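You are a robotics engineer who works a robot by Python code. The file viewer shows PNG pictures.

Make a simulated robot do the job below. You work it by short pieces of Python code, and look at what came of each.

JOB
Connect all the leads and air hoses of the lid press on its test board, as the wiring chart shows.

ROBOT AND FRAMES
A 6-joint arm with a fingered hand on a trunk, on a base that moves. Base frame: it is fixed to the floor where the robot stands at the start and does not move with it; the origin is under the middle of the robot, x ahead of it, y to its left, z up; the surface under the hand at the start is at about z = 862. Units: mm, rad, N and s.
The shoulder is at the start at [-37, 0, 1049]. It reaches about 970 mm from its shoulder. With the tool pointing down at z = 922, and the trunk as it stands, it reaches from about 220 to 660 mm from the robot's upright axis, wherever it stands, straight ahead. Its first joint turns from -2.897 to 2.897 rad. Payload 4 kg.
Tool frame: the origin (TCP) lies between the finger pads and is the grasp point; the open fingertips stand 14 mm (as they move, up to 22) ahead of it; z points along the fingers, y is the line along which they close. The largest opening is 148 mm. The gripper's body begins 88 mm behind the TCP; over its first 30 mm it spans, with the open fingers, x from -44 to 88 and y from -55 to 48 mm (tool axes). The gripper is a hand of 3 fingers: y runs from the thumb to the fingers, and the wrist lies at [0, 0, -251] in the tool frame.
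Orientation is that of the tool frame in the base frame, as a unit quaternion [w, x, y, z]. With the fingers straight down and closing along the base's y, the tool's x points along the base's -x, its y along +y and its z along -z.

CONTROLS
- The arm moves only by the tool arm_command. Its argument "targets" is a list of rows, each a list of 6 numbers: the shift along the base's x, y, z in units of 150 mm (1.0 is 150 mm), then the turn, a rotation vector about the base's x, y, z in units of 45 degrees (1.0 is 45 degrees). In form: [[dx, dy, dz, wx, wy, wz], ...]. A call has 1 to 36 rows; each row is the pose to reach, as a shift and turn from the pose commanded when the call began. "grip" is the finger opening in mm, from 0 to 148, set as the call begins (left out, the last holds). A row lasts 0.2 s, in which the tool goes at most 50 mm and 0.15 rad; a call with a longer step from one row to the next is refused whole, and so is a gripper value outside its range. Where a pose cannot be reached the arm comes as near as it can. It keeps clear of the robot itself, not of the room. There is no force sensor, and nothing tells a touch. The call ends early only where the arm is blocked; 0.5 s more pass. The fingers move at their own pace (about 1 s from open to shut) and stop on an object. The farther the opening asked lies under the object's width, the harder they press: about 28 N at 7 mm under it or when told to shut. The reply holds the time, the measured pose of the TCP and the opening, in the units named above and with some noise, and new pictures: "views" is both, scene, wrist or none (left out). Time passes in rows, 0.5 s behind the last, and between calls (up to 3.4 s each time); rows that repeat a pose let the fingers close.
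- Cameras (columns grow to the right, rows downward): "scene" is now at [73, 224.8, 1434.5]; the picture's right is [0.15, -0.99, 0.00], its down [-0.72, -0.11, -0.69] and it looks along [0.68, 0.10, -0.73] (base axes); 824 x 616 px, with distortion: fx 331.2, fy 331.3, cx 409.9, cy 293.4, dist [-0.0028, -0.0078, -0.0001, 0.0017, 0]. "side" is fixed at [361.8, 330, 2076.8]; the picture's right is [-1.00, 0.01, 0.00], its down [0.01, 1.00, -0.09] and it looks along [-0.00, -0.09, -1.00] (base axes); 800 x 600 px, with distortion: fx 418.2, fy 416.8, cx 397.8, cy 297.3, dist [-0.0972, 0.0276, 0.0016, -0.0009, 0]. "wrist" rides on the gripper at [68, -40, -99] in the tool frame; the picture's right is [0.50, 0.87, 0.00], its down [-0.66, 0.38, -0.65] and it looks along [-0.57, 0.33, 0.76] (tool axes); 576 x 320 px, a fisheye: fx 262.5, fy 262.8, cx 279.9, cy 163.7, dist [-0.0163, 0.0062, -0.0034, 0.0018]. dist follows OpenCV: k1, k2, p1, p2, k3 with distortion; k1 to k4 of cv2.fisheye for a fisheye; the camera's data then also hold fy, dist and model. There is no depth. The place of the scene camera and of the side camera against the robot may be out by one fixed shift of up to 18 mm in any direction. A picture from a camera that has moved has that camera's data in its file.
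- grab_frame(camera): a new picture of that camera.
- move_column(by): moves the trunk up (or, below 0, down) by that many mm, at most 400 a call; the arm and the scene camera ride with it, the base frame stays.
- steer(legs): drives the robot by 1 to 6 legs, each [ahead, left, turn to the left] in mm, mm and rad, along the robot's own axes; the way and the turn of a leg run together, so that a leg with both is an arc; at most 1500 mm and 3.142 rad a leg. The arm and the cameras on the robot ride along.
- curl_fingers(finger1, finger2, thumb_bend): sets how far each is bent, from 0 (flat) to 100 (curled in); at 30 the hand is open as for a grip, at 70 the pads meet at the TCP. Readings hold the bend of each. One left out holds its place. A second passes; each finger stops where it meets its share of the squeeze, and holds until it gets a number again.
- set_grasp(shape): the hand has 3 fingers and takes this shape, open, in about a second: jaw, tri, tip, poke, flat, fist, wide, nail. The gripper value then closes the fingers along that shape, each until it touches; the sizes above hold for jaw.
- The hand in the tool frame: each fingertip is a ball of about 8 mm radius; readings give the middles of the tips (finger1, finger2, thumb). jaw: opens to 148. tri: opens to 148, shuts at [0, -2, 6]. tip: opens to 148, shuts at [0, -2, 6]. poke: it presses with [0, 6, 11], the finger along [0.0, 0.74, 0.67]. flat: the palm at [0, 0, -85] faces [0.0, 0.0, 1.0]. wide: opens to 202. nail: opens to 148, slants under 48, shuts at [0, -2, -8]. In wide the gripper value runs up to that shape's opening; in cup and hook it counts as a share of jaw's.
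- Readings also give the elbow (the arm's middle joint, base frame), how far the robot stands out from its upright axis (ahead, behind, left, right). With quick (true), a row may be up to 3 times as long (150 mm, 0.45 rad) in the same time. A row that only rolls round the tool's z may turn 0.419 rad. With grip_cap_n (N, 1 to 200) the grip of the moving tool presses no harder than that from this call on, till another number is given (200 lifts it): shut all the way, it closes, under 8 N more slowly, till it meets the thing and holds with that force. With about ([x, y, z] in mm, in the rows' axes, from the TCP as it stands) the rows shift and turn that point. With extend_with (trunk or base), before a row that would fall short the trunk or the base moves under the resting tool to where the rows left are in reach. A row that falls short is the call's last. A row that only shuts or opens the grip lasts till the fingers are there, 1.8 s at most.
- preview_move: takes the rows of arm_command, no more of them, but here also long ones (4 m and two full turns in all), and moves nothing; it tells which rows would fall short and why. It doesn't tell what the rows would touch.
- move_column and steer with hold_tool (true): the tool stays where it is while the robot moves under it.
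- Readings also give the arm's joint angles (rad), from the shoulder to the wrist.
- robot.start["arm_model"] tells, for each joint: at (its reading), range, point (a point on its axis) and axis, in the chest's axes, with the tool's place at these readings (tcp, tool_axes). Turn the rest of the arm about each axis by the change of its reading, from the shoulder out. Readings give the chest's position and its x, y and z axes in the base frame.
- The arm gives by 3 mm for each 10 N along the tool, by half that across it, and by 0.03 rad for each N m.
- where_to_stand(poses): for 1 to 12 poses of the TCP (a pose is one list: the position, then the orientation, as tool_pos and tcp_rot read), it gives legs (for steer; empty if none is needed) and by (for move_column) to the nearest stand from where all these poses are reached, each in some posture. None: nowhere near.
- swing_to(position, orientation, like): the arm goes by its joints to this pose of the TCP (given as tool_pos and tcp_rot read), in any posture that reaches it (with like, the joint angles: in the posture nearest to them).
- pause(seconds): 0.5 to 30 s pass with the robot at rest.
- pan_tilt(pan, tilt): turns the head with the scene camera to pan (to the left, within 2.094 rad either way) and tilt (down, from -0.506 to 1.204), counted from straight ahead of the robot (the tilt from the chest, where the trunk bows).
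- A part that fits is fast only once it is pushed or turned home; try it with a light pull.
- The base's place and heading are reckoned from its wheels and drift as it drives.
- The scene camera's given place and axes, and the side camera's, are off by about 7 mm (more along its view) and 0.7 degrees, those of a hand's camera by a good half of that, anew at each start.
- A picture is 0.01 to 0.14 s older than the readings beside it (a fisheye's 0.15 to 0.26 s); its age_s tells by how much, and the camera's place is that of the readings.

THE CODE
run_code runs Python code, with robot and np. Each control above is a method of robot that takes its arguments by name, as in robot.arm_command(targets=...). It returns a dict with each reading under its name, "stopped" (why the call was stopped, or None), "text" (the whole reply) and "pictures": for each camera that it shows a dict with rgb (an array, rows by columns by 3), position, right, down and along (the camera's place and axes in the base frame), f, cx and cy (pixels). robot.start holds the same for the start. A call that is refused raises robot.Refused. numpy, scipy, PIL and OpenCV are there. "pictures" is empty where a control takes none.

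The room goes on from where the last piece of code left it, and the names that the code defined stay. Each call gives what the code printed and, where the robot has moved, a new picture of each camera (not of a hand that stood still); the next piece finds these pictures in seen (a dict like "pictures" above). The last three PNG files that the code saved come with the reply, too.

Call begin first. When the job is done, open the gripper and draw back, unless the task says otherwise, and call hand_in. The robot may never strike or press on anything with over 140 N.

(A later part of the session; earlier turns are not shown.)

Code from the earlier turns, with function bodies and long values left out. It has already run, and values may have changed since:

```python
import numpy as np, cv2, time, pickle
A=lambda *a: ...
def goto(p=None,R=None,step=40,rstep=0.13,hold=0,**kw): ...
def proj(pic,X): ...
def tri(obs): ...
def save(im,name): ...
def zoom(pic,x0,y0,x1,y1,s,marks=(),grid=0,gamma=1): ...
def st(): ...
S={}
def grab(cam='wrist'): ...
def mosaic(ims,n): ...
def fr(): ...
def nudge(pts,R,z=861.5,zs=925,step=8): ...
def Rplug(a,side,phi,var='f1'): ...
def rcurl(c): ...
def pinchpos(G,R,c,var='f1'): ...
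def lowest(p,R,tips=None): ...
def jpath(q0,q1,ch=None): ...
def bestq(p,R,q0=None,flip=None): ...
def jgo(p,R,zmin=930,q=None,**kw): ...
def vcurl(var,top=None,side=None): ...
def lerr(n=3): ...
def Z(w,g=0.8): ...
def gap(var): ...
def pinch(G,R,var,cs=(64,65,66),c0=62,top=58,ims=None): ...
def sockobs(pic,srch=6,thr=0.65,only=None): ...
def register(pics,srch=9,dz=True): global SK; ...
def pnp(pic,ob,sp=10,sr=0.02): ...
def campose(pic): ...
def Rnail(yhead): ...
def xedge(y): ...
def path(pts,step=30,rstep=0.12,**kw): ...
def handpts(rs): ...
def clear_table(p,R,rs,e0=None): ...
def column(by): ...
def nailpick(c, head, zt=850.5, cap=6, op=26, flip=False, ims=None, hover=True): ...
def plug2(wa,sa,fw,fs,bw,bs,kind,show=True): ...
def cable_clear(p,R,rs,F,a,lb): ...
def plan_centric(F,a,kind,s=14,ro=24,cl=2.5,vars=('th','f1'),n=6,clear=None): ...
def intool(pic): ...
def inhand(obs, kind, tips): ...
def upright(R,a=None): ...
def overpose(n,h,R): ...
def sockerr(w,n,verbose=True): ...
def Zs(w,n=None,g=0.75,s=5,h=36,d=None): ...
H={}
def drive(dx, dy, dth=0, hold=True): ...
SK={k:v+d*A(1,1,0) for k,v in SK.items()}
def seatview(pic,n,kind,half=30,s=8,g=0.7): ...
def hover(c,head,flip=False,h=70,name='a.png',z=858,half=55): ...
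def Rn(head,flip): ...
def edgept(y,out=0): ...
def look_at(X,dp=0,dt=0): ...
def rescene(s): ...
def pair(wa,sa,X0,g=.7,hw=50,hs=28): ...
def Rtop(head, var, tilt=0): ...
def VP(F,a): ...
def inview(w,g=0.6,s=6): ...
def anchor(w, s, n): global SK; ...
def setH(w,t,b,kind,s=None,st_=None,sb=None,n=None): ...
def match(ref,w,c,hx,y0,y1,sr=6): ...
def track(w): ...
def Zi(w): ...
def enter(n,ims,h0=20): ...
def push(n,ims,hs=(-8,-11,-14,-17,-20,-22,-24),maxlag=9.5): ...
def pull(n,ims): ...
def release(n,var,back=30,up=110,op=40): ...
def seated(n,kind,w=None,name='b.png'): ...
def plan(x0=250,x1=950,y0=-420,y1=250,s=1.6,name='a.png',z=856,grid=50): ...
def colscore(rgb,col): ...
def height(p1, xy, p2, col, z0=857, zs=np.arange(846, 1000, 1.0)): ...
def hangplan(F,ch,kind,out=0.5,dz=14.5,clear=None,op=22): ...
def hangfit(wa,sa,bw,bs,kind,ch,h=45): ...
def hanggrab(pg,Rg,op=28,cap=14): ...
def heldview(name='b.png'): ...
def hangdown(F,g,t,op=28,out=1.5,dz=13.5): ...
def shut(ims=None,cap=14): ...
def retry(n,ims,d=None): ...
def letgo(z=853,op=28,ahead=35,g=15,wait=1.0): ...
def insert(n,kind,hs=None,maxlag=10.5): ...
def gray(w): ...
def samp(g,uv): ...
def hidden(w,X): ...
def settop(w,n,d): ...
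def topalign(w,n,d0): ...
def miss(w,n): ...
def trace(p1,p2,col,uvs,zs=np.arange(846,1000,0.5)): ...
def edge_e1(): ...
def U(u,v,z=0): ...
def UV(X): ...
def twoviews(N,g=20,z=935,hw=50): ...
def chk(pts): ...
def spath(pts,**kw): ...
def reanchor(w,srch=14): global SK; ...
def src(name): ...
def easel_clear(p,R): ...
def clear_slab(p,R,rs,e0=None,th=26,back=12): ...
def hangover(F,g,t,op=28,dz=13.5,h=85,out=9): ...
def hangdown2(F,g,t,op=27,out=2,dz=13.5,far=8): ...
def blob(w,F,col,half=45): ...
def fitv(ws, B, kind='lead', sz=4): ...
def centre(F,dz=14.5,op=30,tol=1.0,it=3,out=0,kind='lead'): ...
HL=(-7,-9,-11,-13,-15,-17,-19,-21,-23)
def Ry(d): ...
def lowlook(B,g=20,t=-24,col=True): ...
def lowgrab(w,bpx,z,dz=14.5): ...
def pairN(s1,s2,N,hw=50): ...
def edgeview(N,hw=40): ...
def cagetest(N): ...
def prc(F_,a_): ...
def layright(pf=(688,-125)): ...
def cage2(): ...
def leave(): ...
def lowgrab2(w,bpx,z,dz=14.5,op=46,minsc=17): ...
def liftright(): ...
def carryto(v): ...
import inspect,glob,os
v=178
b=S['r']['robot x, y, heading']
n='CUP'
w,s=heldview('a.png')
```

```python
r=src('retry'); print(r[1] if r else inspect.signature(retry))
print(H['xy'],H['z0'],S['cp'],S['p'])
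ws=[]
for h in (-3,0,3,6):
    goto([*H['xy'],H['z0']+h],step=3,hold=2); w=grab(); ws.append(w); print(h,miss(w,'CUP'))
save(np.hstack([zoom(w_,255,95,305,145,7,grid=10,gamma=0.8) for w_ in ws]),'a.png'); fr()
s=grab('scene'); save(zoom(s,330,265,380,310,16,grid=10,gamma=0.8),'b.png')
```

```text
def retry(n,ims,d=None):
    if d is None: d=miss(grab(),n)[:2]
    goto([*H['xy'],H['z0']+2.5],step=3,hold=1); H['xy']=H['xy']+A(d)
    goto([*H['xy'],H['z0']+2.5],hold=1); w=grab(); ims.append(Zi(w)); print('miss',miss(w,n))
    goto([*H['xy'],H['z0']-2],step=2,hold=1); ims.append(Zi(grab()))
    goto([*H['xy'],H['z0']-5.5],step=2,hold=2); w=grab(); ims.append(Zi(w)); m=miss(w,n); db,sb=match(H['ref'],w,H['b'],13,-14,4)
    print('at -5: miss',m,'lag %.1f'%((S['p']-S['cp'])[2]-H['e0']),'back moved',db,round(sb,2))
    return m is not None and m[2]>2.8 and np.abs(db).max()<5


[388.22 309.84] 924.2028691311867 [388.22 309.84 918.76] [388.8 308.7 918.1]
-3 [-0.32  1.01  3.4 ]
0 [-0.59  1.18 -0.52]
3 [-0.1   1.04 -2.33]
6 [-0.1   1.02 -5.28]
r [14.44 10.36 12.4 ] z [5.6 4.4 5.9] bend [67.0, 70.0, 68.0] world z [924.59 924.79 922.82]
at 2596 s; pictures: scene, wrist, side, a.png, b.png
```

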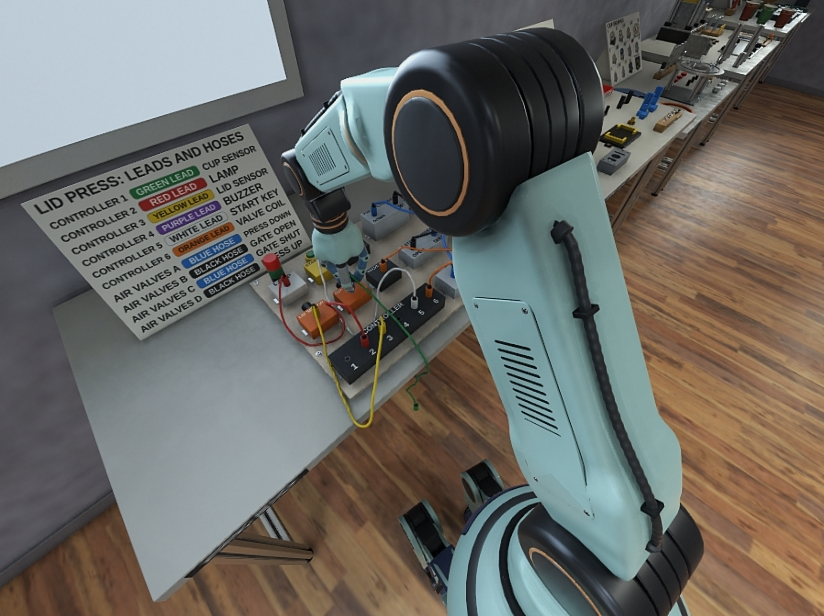

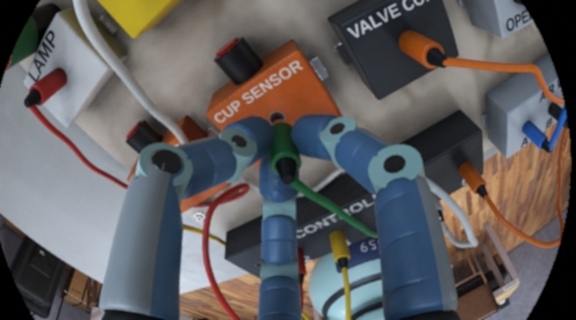

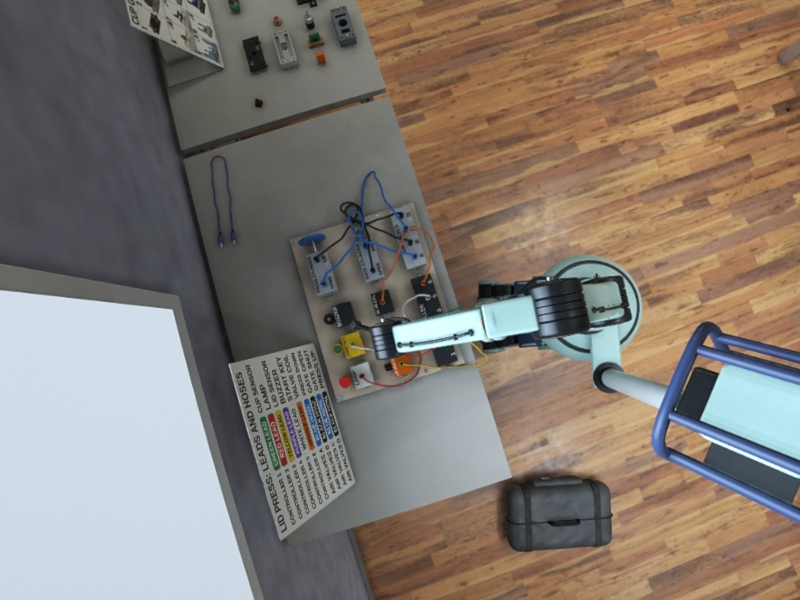

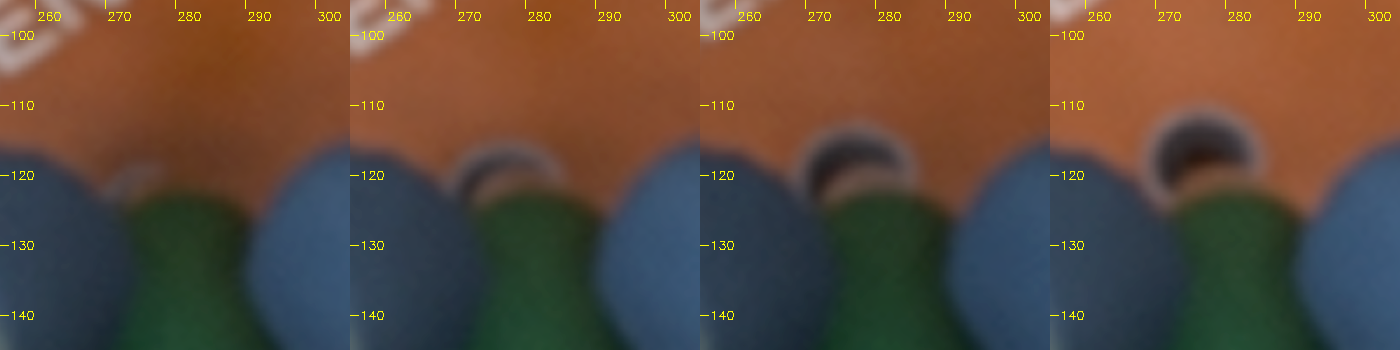

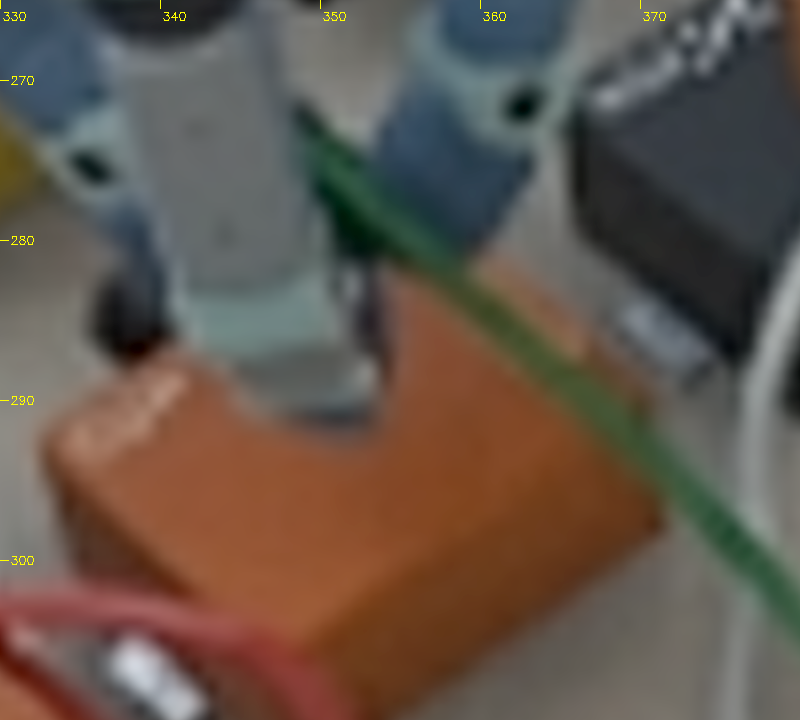

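```python
ims=[]; ok=retry('CUP',ims,A(-0.9,1.5)); print(ok)
if ok: push('CUP',ims,hs=HL,maxlag=7.5); pull('CUP',ims)
save(mosaic(ims,len(ims)),'a.png')
```

```text
miss [ 0.36 -0.37 -1.98]
at -5: miss [ 0.8  -1.55  6.32] lag -1.0 back moved [ 1.   -0.25] 0.98
True
-7 lag 0.8 hand depth 6.5 slip [-0.25 -2.25] 0.97
-9 lag 1.3 hand depth 7.8 slip [ 0.   -2.25] 0.98
-11 lag 1.1 hand depth 9.8 slip [ 0.25 -2.  ] 0.97
-13 lag 3.8 hand depth 9.5 slip [-0.25 -2.  ] 0.97
-15 lag 4.1 hand depth 11.1 slip [ 0.25 -1.75] 0.98
-17 lag 5.1 hand depth 12.1 slip [ 0.25 -1.25] 0.98
-19 lag 5.3 hand depth 13.8 slip [ 0.75 -0.75] 0.98
-21 lag 3.9 hand depth 17.3 slip [ 0.5  -1.25] 0.98
-23 lag 5.4 hand depth 17.8 slip [1.25 0.25] 0.98
pull 0.5 lag 0.4 hand depth 17.1
pull 3.0 lag -1.3 hand depth 16.3
pull 0.5 lag 0.8 hand depth 16.7
at 2607 s; pictures: scene, wrist, side, a.png
```

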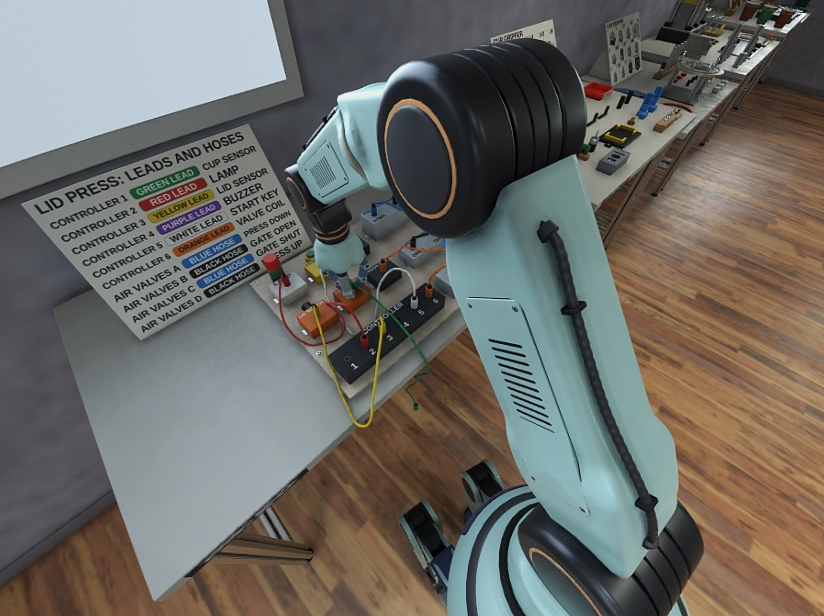

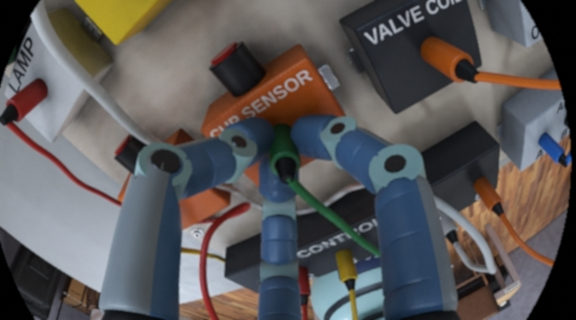

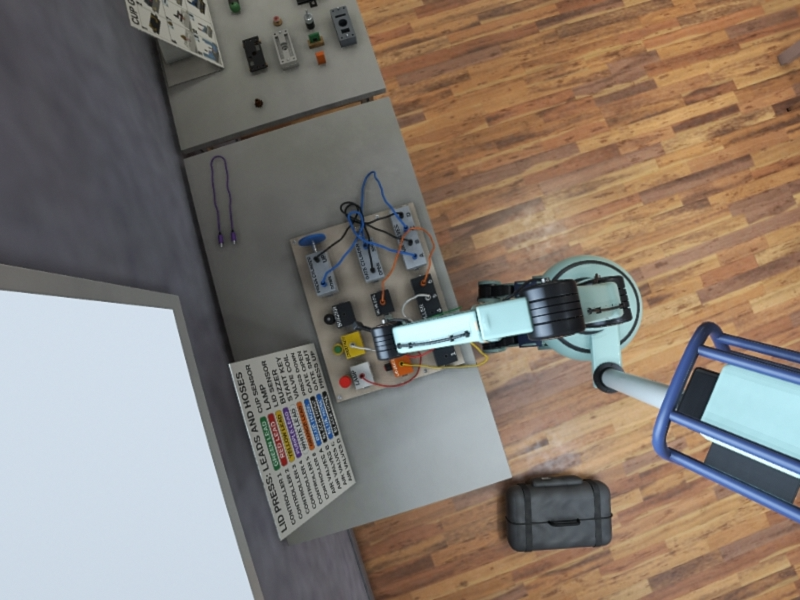

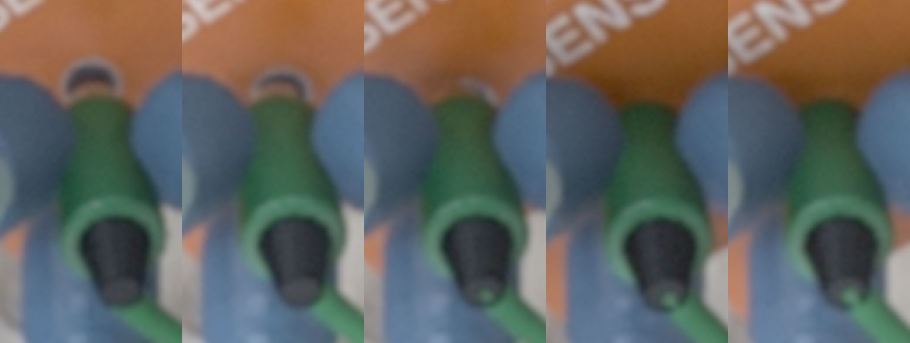

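```python
ims=[]; push('CUP',ims,hs=(-21,-23,-25),maxlag=8.5); pull('CUP',ims)
release('CUP','th',back=10,up=75,op=30); goto(hold=3)
seated('CUP','lead')
```

```text
-21 lag 5.2 hand depth 16.1 slip [1.25 0.25] 0.98
-23 lag 7.0 hand depth 16.3 slip [1.25 0.5 ] 0.98
-25 lag 8.7 hand depth 16.6 slip [1.5 1.5] 0.99
pull 0.5 lag 0.7 hand depth 15.8
pull 3.0 lag -1.4 hand depth 15.4
pull 0.5 lag 1.0 hand depth 15.5
no sockets seen
CUP front face above the top: -1.3 mm
at 2617 s; pictures: scene, wrist, side, b.png
```

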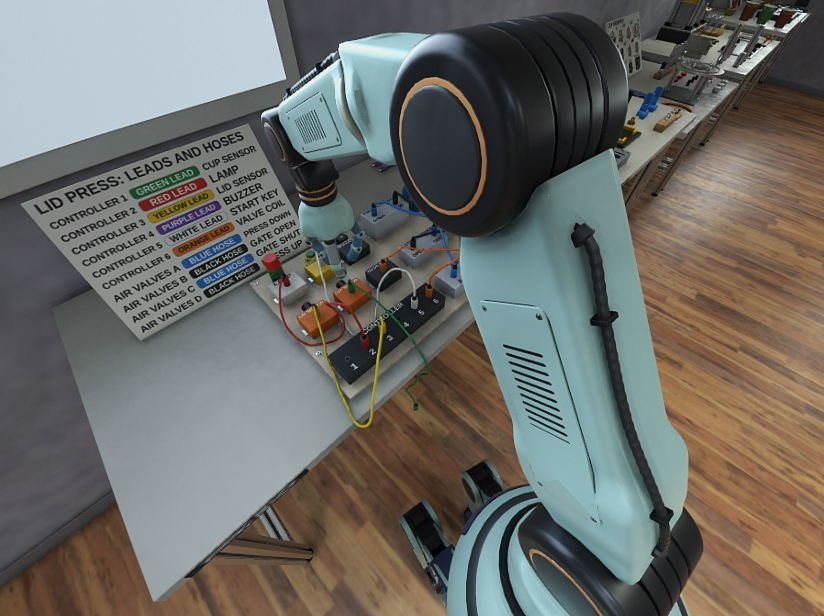

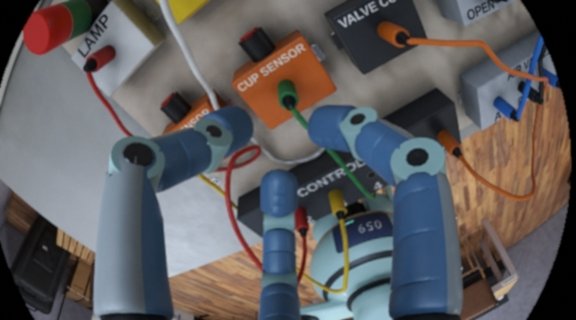

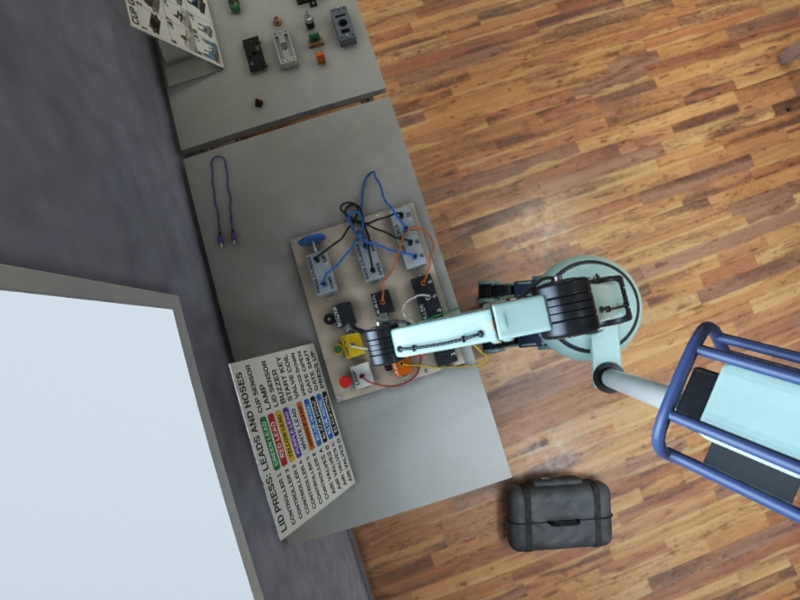

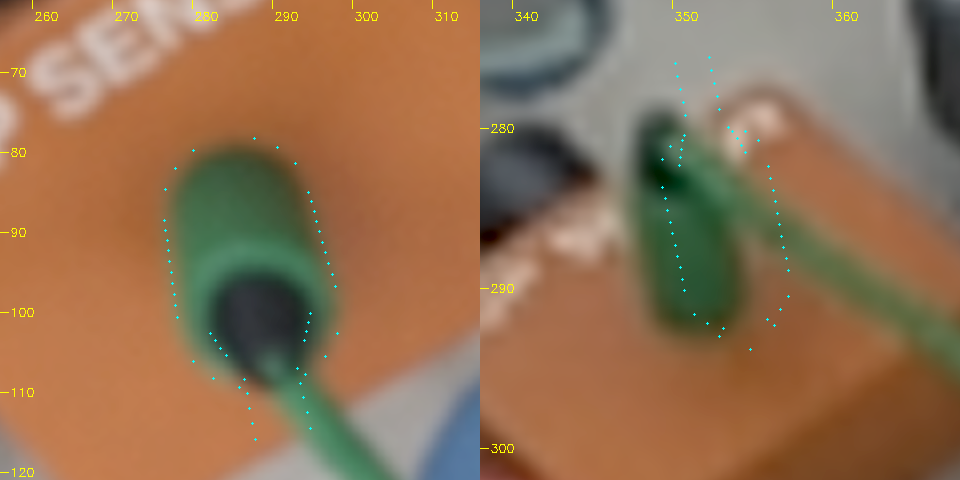

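```python
p=S['cp'].copy()
spath([(p+A(0,0,90),S['cR']),(p+A(-40,-20,140),Rtop(-60,'th',-3)),(p+A(-70,-60,150),Rtop(15,'th',-8))],step=25)
s1=grab('scene'); drive(-380,-30,hold=False); s2=grab('scene')
pairN(s1,s2,U(-10,160,620)); print(S['r']['robot x, y, heading'])
sd=grab('side'); save(zoom(sd,400,260,520,380,7,grid=10,gamma=0.8),'b.png')
```

```text
[-487.1, 231.8, 0.005] [-51.1, 226.7, 1132.5] [0.035, -0.028, 0.0, 1.62, 0.051, 1.237, -0.305]
[-487.1, 231.8, 0.005]
at 2625 s; pictures: scene, wrist, side, a.png, b.png
```

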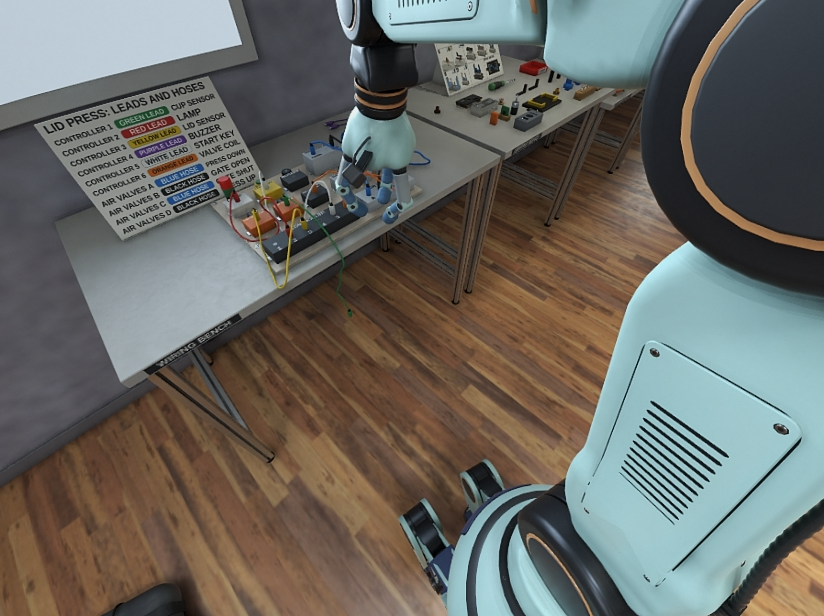

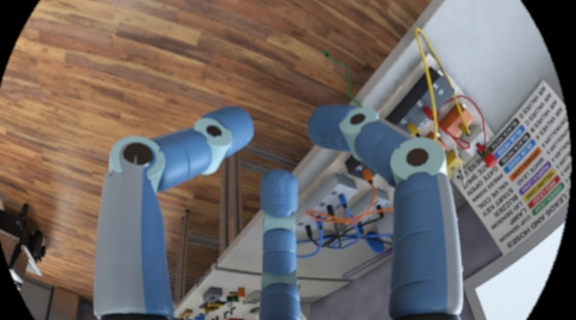

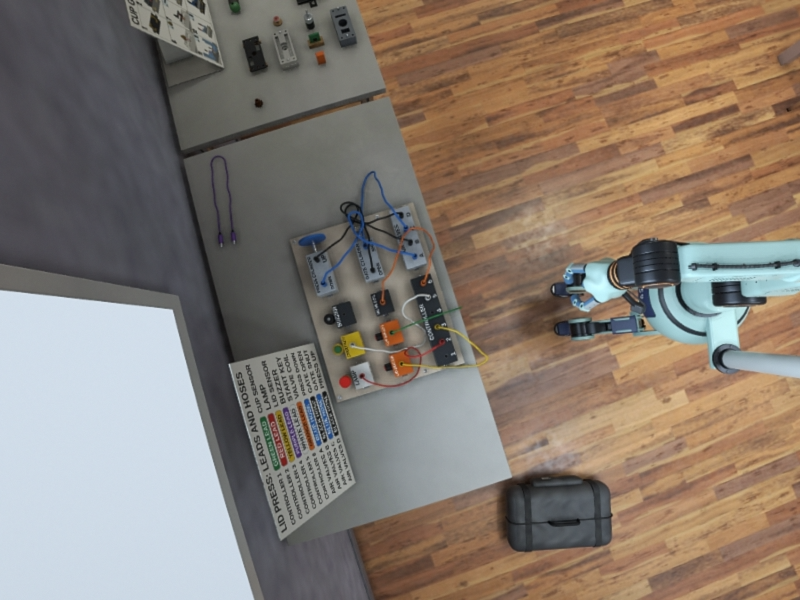

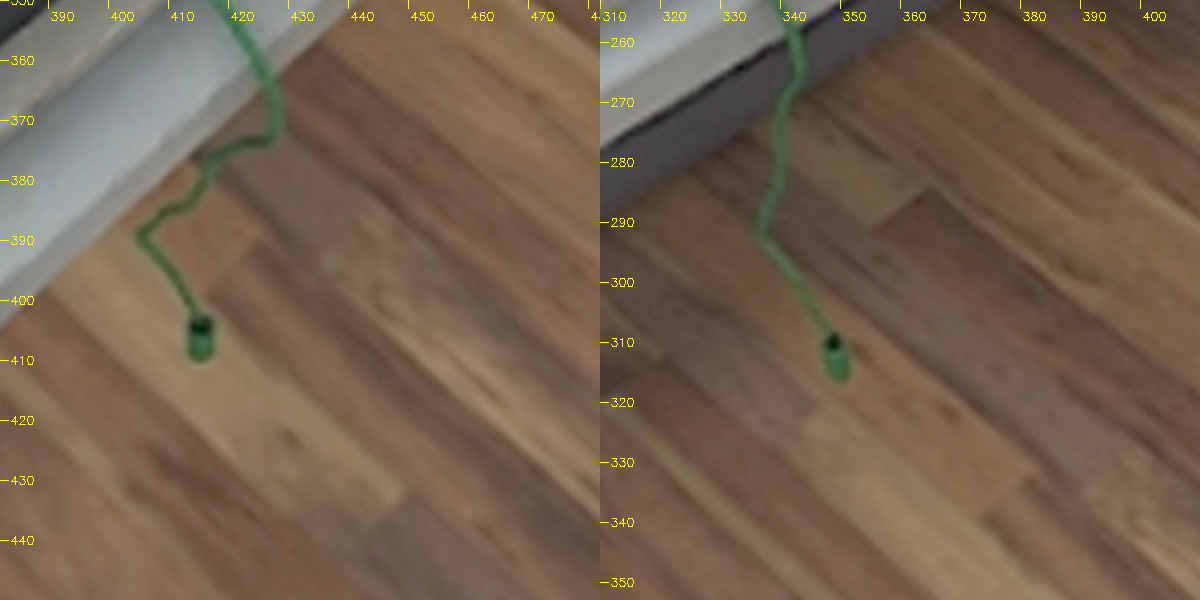

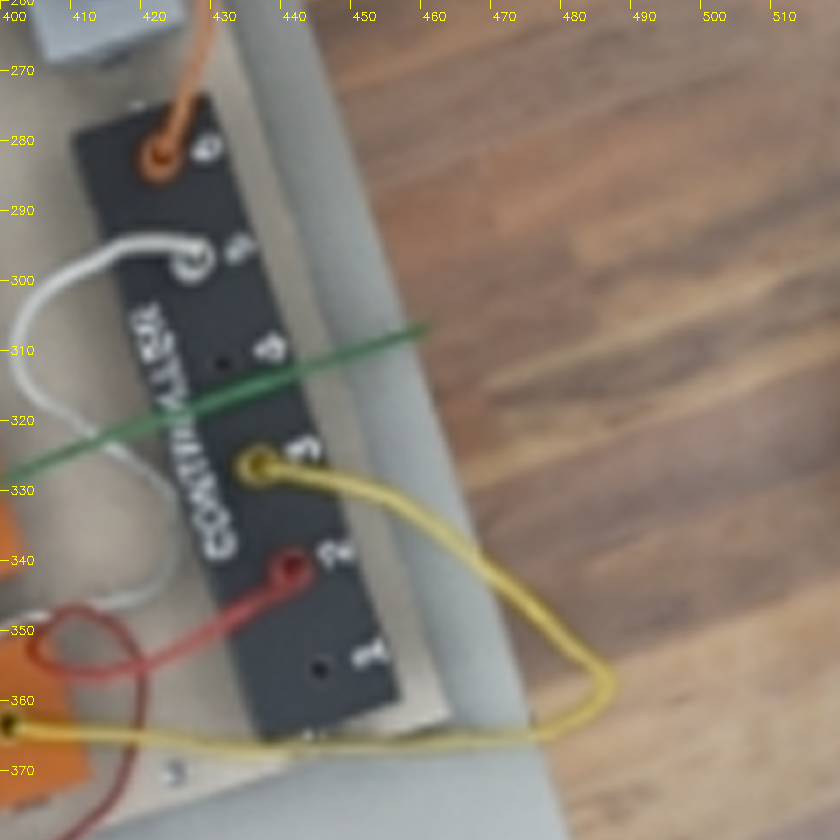

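```python
r=tri([(s1,(415.4,405.3)),(s2,(349,310.8))]); print(r); B=r[0]; print(UV(B))
print(UV(tri([(s1,(405.3,389.3)),(s2,(337,292))])[0]))
w=grab(); print(proj(w,B)); print(UV(tri([(s1,(415.4,405.3)),(s2,(349,310.8)),(w,(326.5,55))])[0]))
import dis; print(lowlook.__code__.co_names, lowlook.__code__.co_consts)
```

```text
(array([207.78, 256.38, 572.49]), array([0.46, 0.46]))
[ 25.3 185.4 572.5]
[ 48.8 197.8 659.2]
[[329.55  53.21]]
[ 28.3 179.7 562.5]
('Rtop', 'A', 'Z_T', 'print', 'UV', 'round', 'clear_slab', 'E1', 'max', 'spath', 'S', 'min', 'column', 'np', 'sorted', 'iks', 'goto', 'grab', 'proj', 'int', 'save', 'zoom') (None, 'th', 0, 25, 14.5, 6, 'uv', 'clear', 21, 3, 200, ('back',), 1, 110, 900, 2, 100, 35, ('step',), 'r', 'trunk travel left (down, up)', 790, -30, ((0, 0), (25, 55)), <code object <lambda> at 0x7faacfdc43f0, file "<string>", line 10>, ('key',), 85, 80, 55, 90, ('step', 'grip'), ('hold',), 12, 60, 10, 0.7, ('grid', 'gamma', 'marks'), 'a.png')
at 2625 s; pictures: none, as the robot has not moved
```

```python
B=A(209,254,568)
b=S['r']['robot x, y, heading']; drive(-25,-5,hold=False)
w=lowlook(B,g=15,t=-28)
```

```text
[-512.1, 226.3, 0.002] [-76.5, 221.9, 1133.0] [0.035, -0.028, 0.0, 1.62, 0.051, 1.237, -0.305]
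uv [ 25.8 182.8 568. ] clear 40.7
[-554.5, 226.0, 859.7] [-3.0, 314.0]
[array([ 0.01,  0.82,  1.29,  0.39,  0.34, -0.6 ]), array([ 0.04,  0.66,  1.55,  0.61,  0.26, -0.85])]
at 2636 s; pictures: scene, wrist, side, a.png
```

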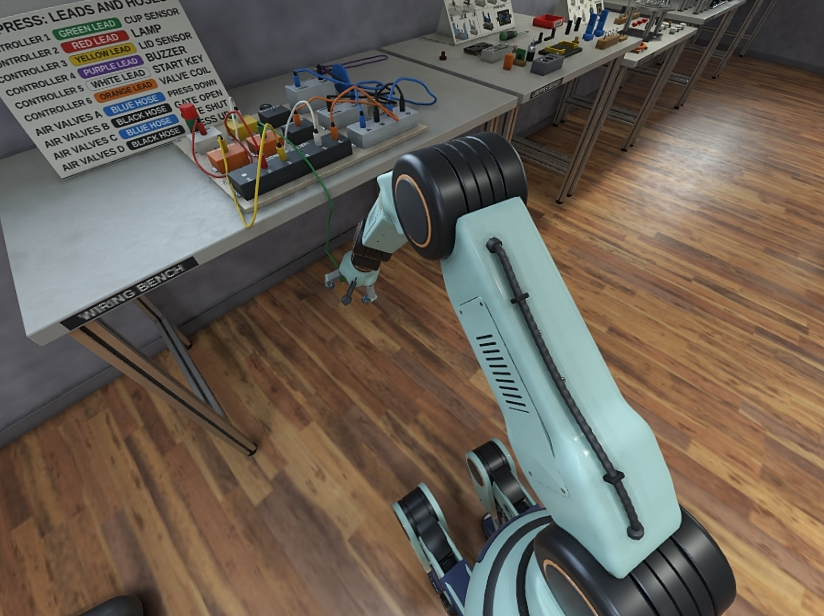

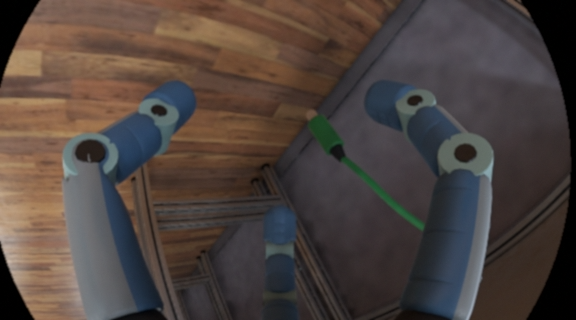

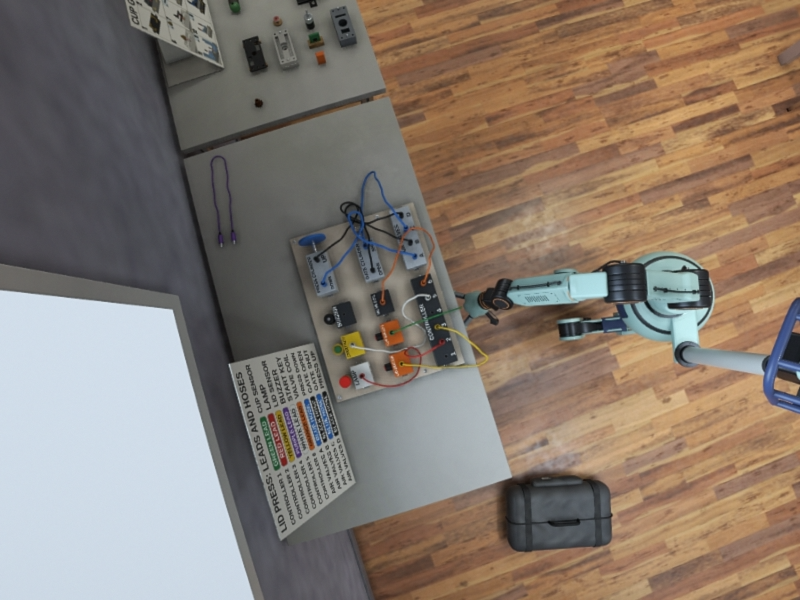

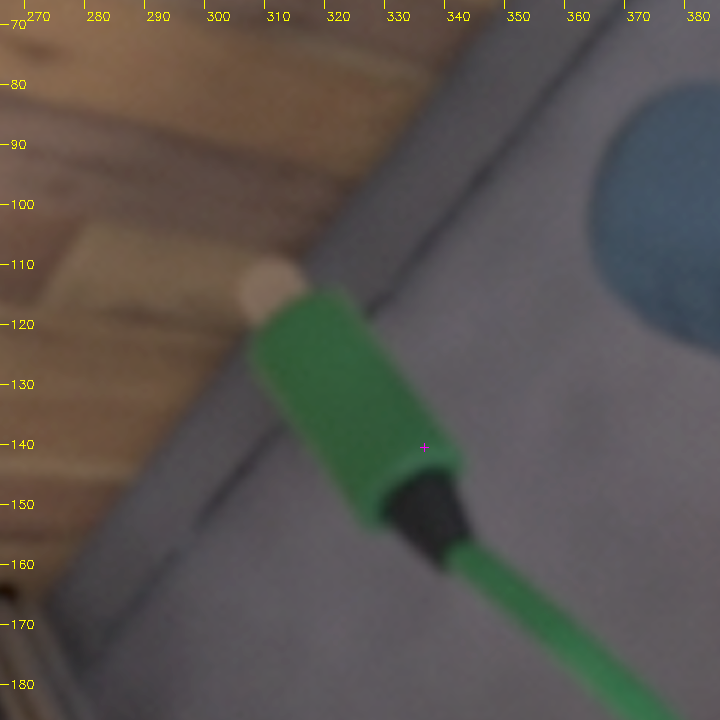

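```python
F=lowgrab2(w,(334.6,147.5),569,minsc=15)
```

```text
[210.82 249.55 544.56] 25 [ 26.3 178.  544.6]
clear 39.7
30 [209.42 248.61 547.18] 34 tool [ 0.71 25.77 18.34]
12 [209.6  249.74 546.29] 23 tool [ 0.31  9.71 11.66]
4 [209.14 248.52 546.42] 24 tool [0.82 4.14 7.29]
0 [209.46 248.63 546.03] 23 tool [-0.19 -0.02  6.87]
r [13.82 12.44 13.  ] z [5. 6. 5.] bend [67.0, 68.0, 67.0] world z [565.55 564.5  556.06]
r [13.23 12.35 12.6 ] z [4.9 5.6 5.1] bend [68.0, 68.0, 67.0] world z [565.17 564.52 556.16]
r 12.728333333333333
at 2647 s; pictures: scene, wrist, side, a.png, b.png
```

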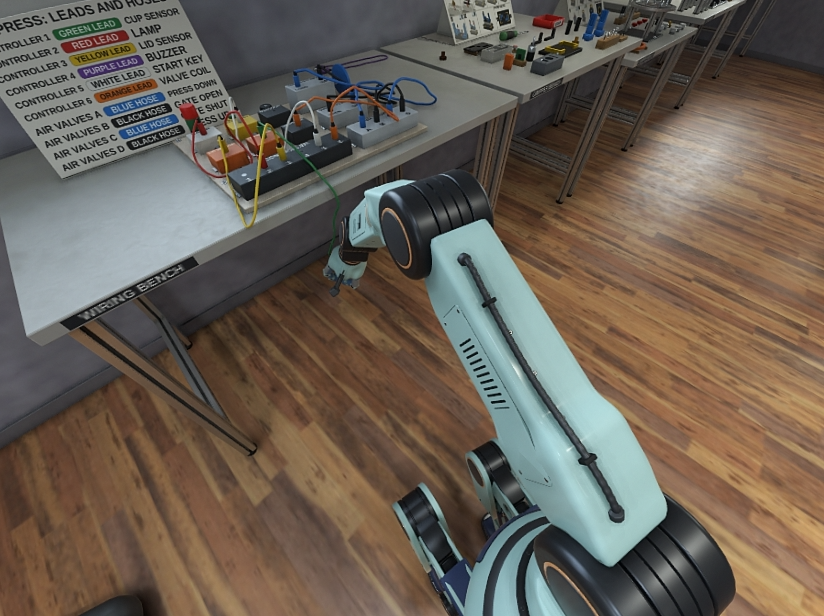

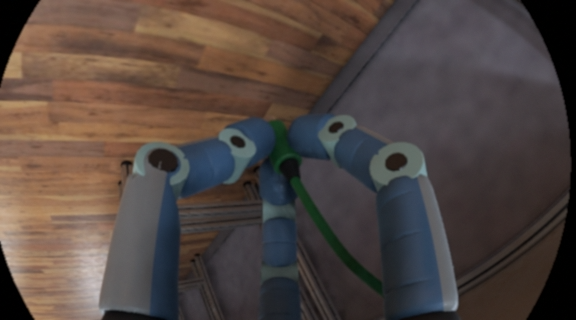

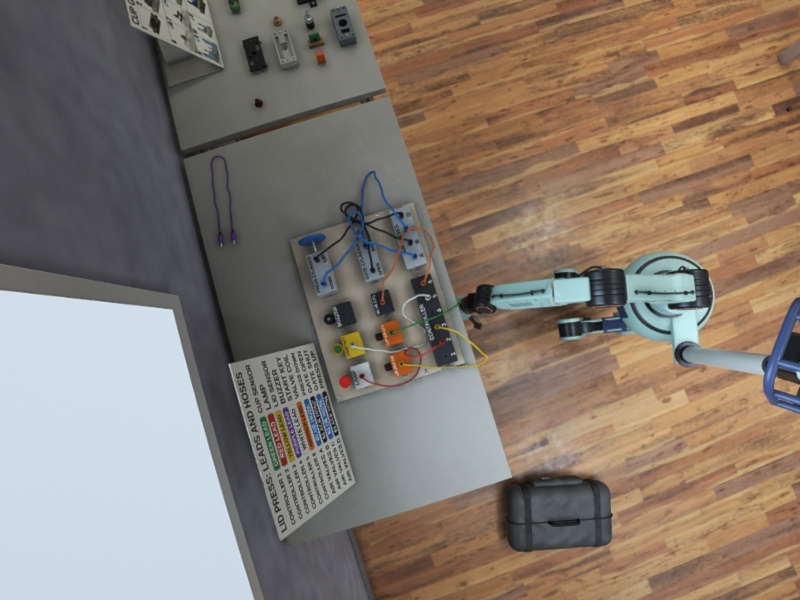

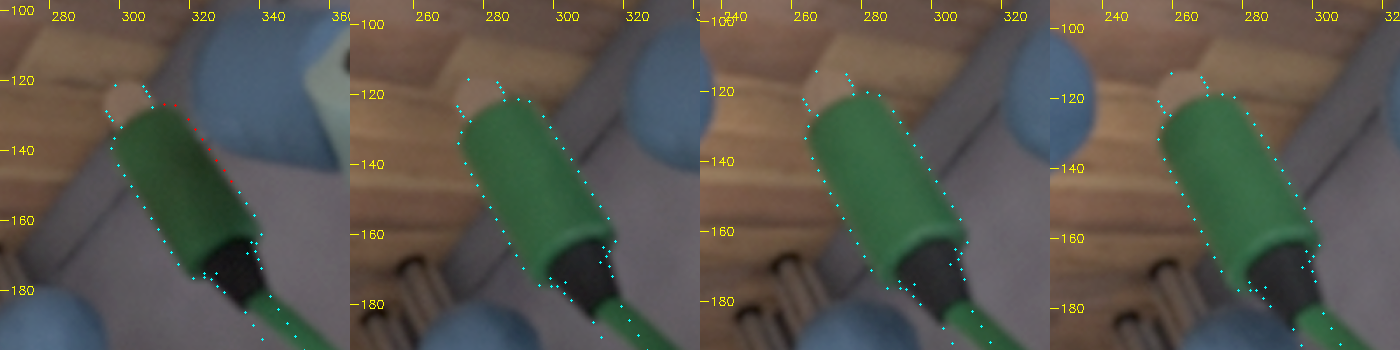

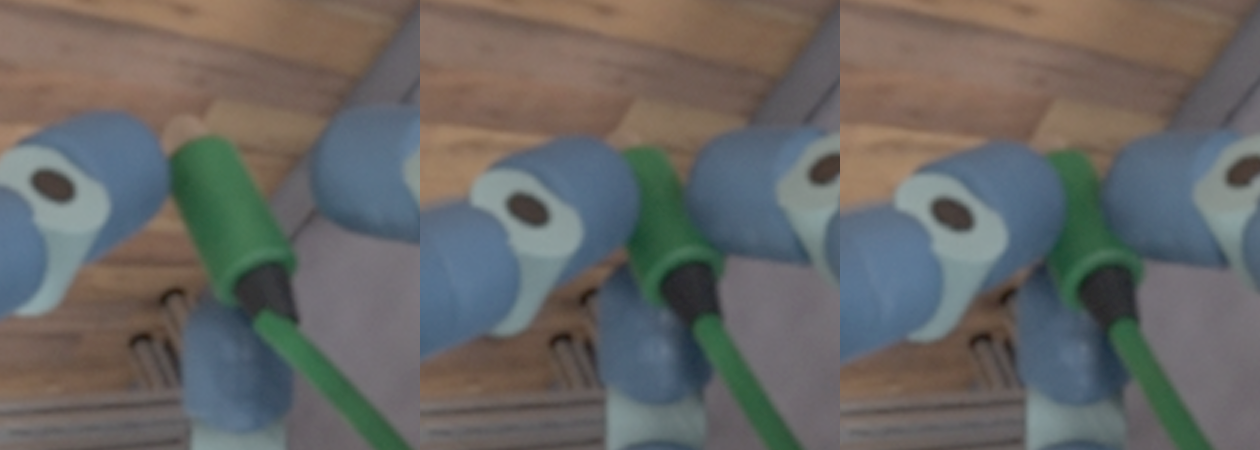

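```python
v0=UV(S['p'])[1]; print(UV(S['p']),S['r']['joint angles'])
pts=[(U(-10,v0,585),Rtop(15,'th',-26)),(U(-55,v0,630),Rtop(15,'th',-22)),(U(-100,v0-8,740),Rtop(15,'th',-16)),(U(-110,v0-10,880),Rtop(15,'th',-12)),(U(-85,v0-5,1010),Rtop(15,'th',-12))]
spath(pts,step=14); goto(hold=2); fr()
column(S['r']['trunk travel left (down, up)'][1]-118)
b=S['r']['robot x, y, heading']; drive(-300-b[0],240-b[1],hold=True); print(UV(S['p']))
```

```text
[ 21.5 177.8 566.6] [0.014, 0.812, 0.0, 1.295, 0.393, 0.339, -0.614]
r [13.05 11.62 10.7 ] z [4.8 4.3 4.9] bend [68.0, 68.0, 67.0] world z [1005.06 1005.32 1001.14]
[-578.4, 224.8, 1051.8] [-199.0, 118.0]
[-301.9, 237.7, 0.002] [105.8, 211.7, 1009.5] [0.115, -0.051, 0.0, 2.025, 0.136, 0.792, -0.457]
[ -85.2  172.1 1009.5]
at 2664 s; pictures: scene, wrist, side
```

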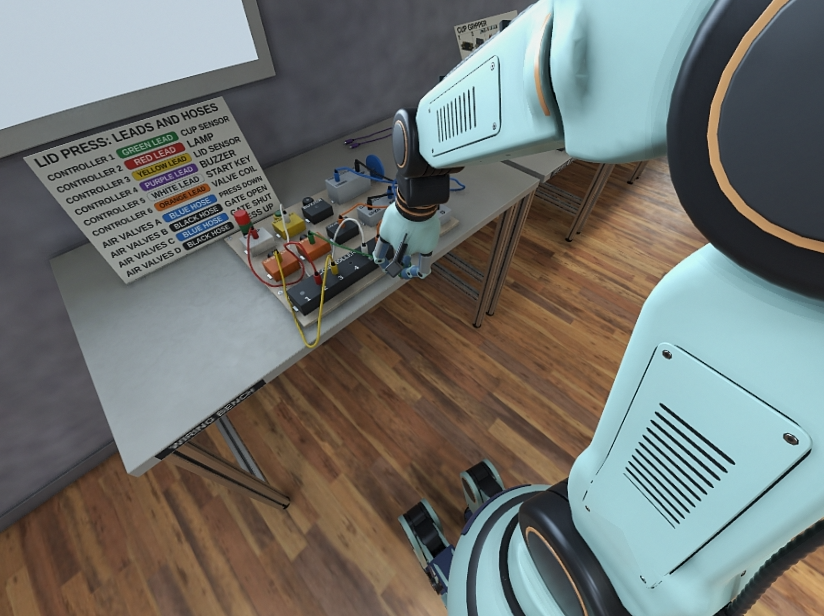

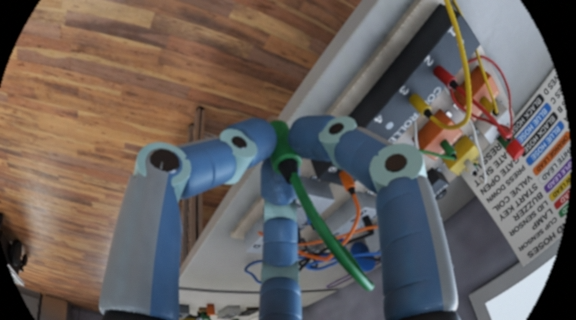

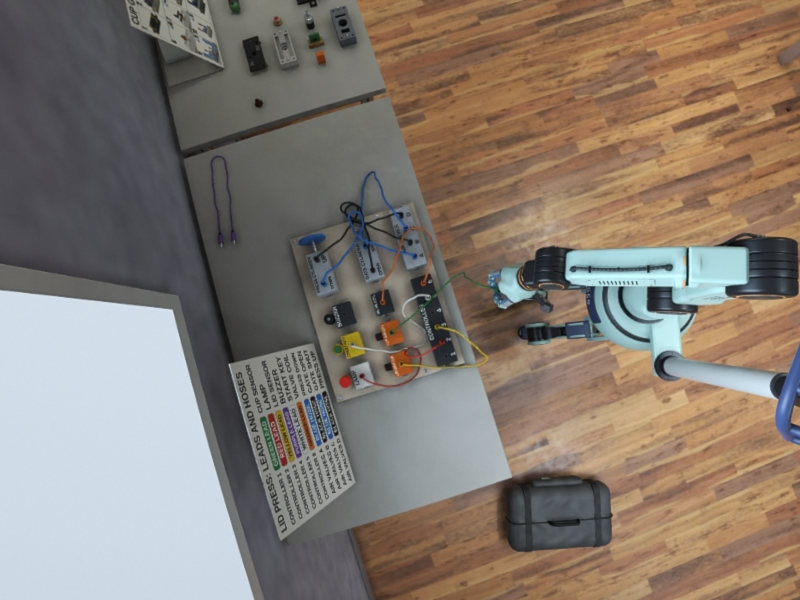

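```python
sd=grab('side'); a=zoom(sd,370,250,500,370,5,grid=20,gamma=0.8)
spath([(U(-70,178,1120),Rtop(15,'th',-14)),(U(-30,185,1230),Rtop(15,'th',-20))],step=12); goto(hold=2)
sd=grab('side'); save(np.hstack([a,zoom(sd,370,250,500,370,5,grid=20,gamma=0.8)]),'a.png')
```

```text
at 2669 s; pictures: scene, wrist, side, a.png
```

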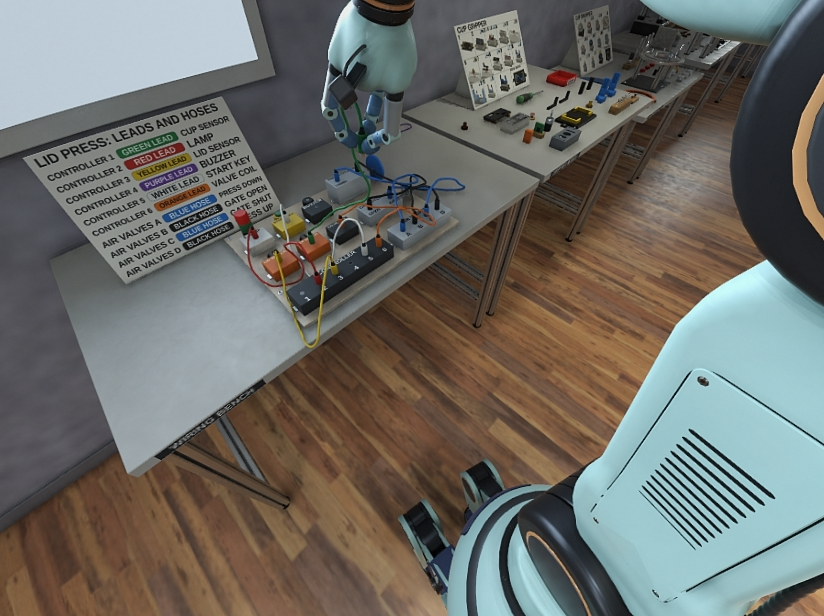

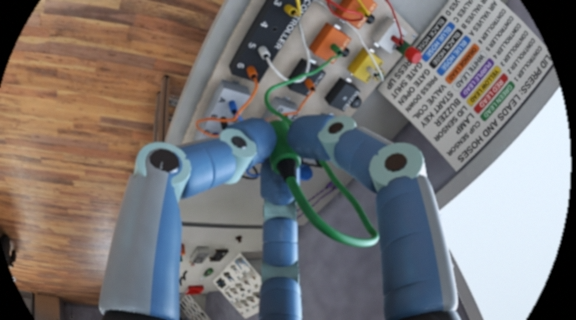

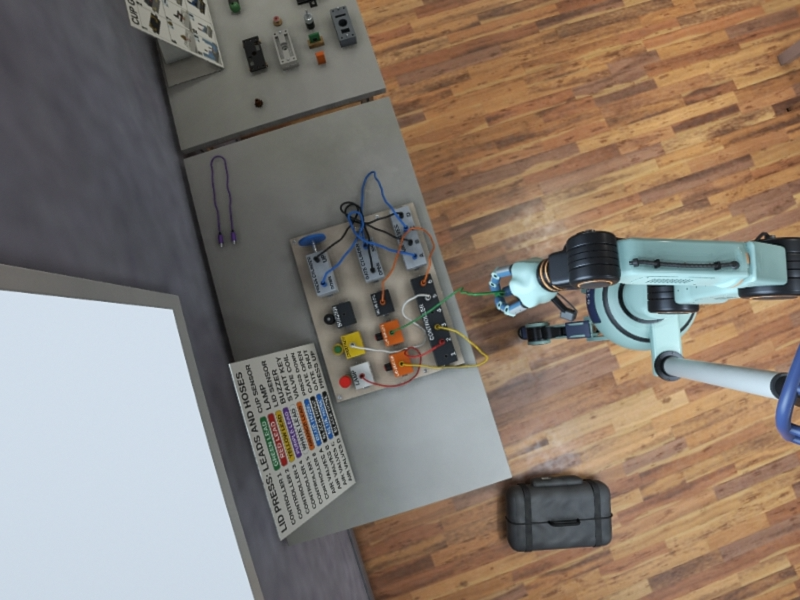

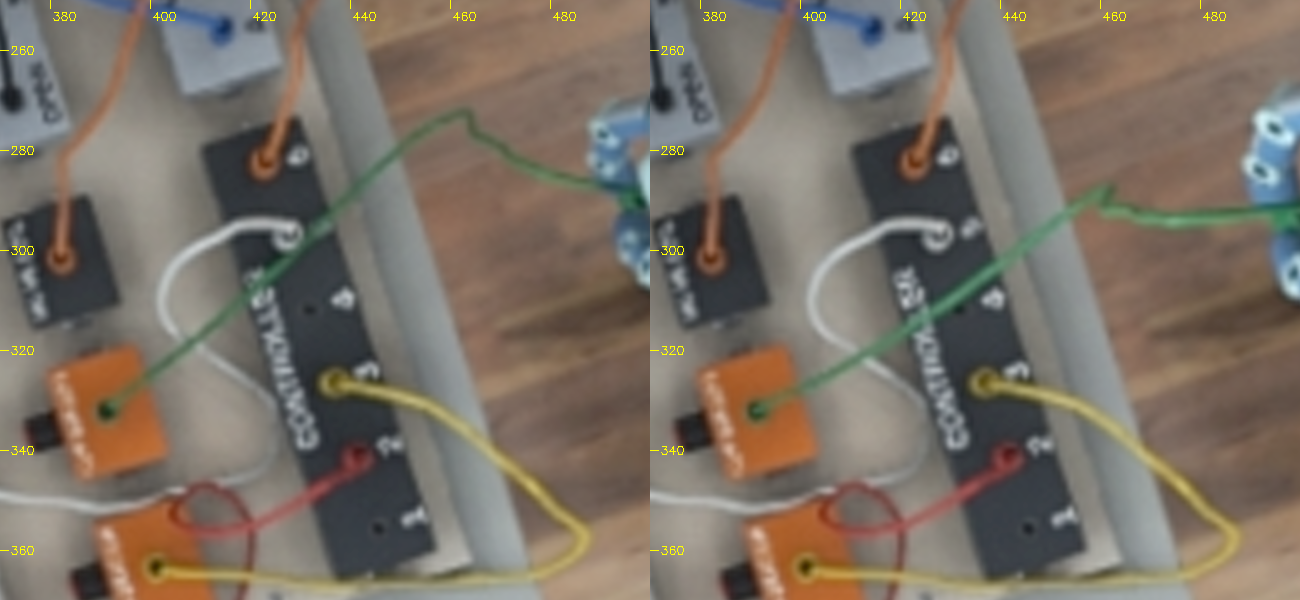

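```python
b=S['r']['robot x, y, heading']; drive(-230-b[0],290-b[1],hold=True)
spath([(U(50,205,1290),Rtop(15,'th',-22)),(U(110,260,1300),Rtop(20,'th',-22))],step=12)
b=S['r']['robot x, y, heading']; drive(-180-b[0],350-b[1],hold=True)
spath([(U(130,400,1235),Rtop(30,'th',-18)),(U(150,520,1090),Rtop(45,'th',-12))],step=12); goto(hold=2)
sd=grab('side'); save(zoom(sd,340,290,500,450,5,grid=20,gamma=0.8),'a.png'); fr()
```

```text
[-231.1, 295.3, -0.001] [153.9, 238.2, 1230.0] [0.274, -0.274, 0.0, 1.655, 0.225, 1.288, -0.552]
[-181.4, 347.2, -0.005] [264.6, 353.3, 1300.7] [0.073, -0.099, 0.0, 1.258, 0.166, 1.452, -0.412]
r [12.75 11.62 10.7 ] z [5.1 4.3 4.9] bend [68.0, 68.0, 67.0] world z [1085.08 1085.88 1081.77]
at 2685 s; pictures: scene, wrist, side, a.png
```

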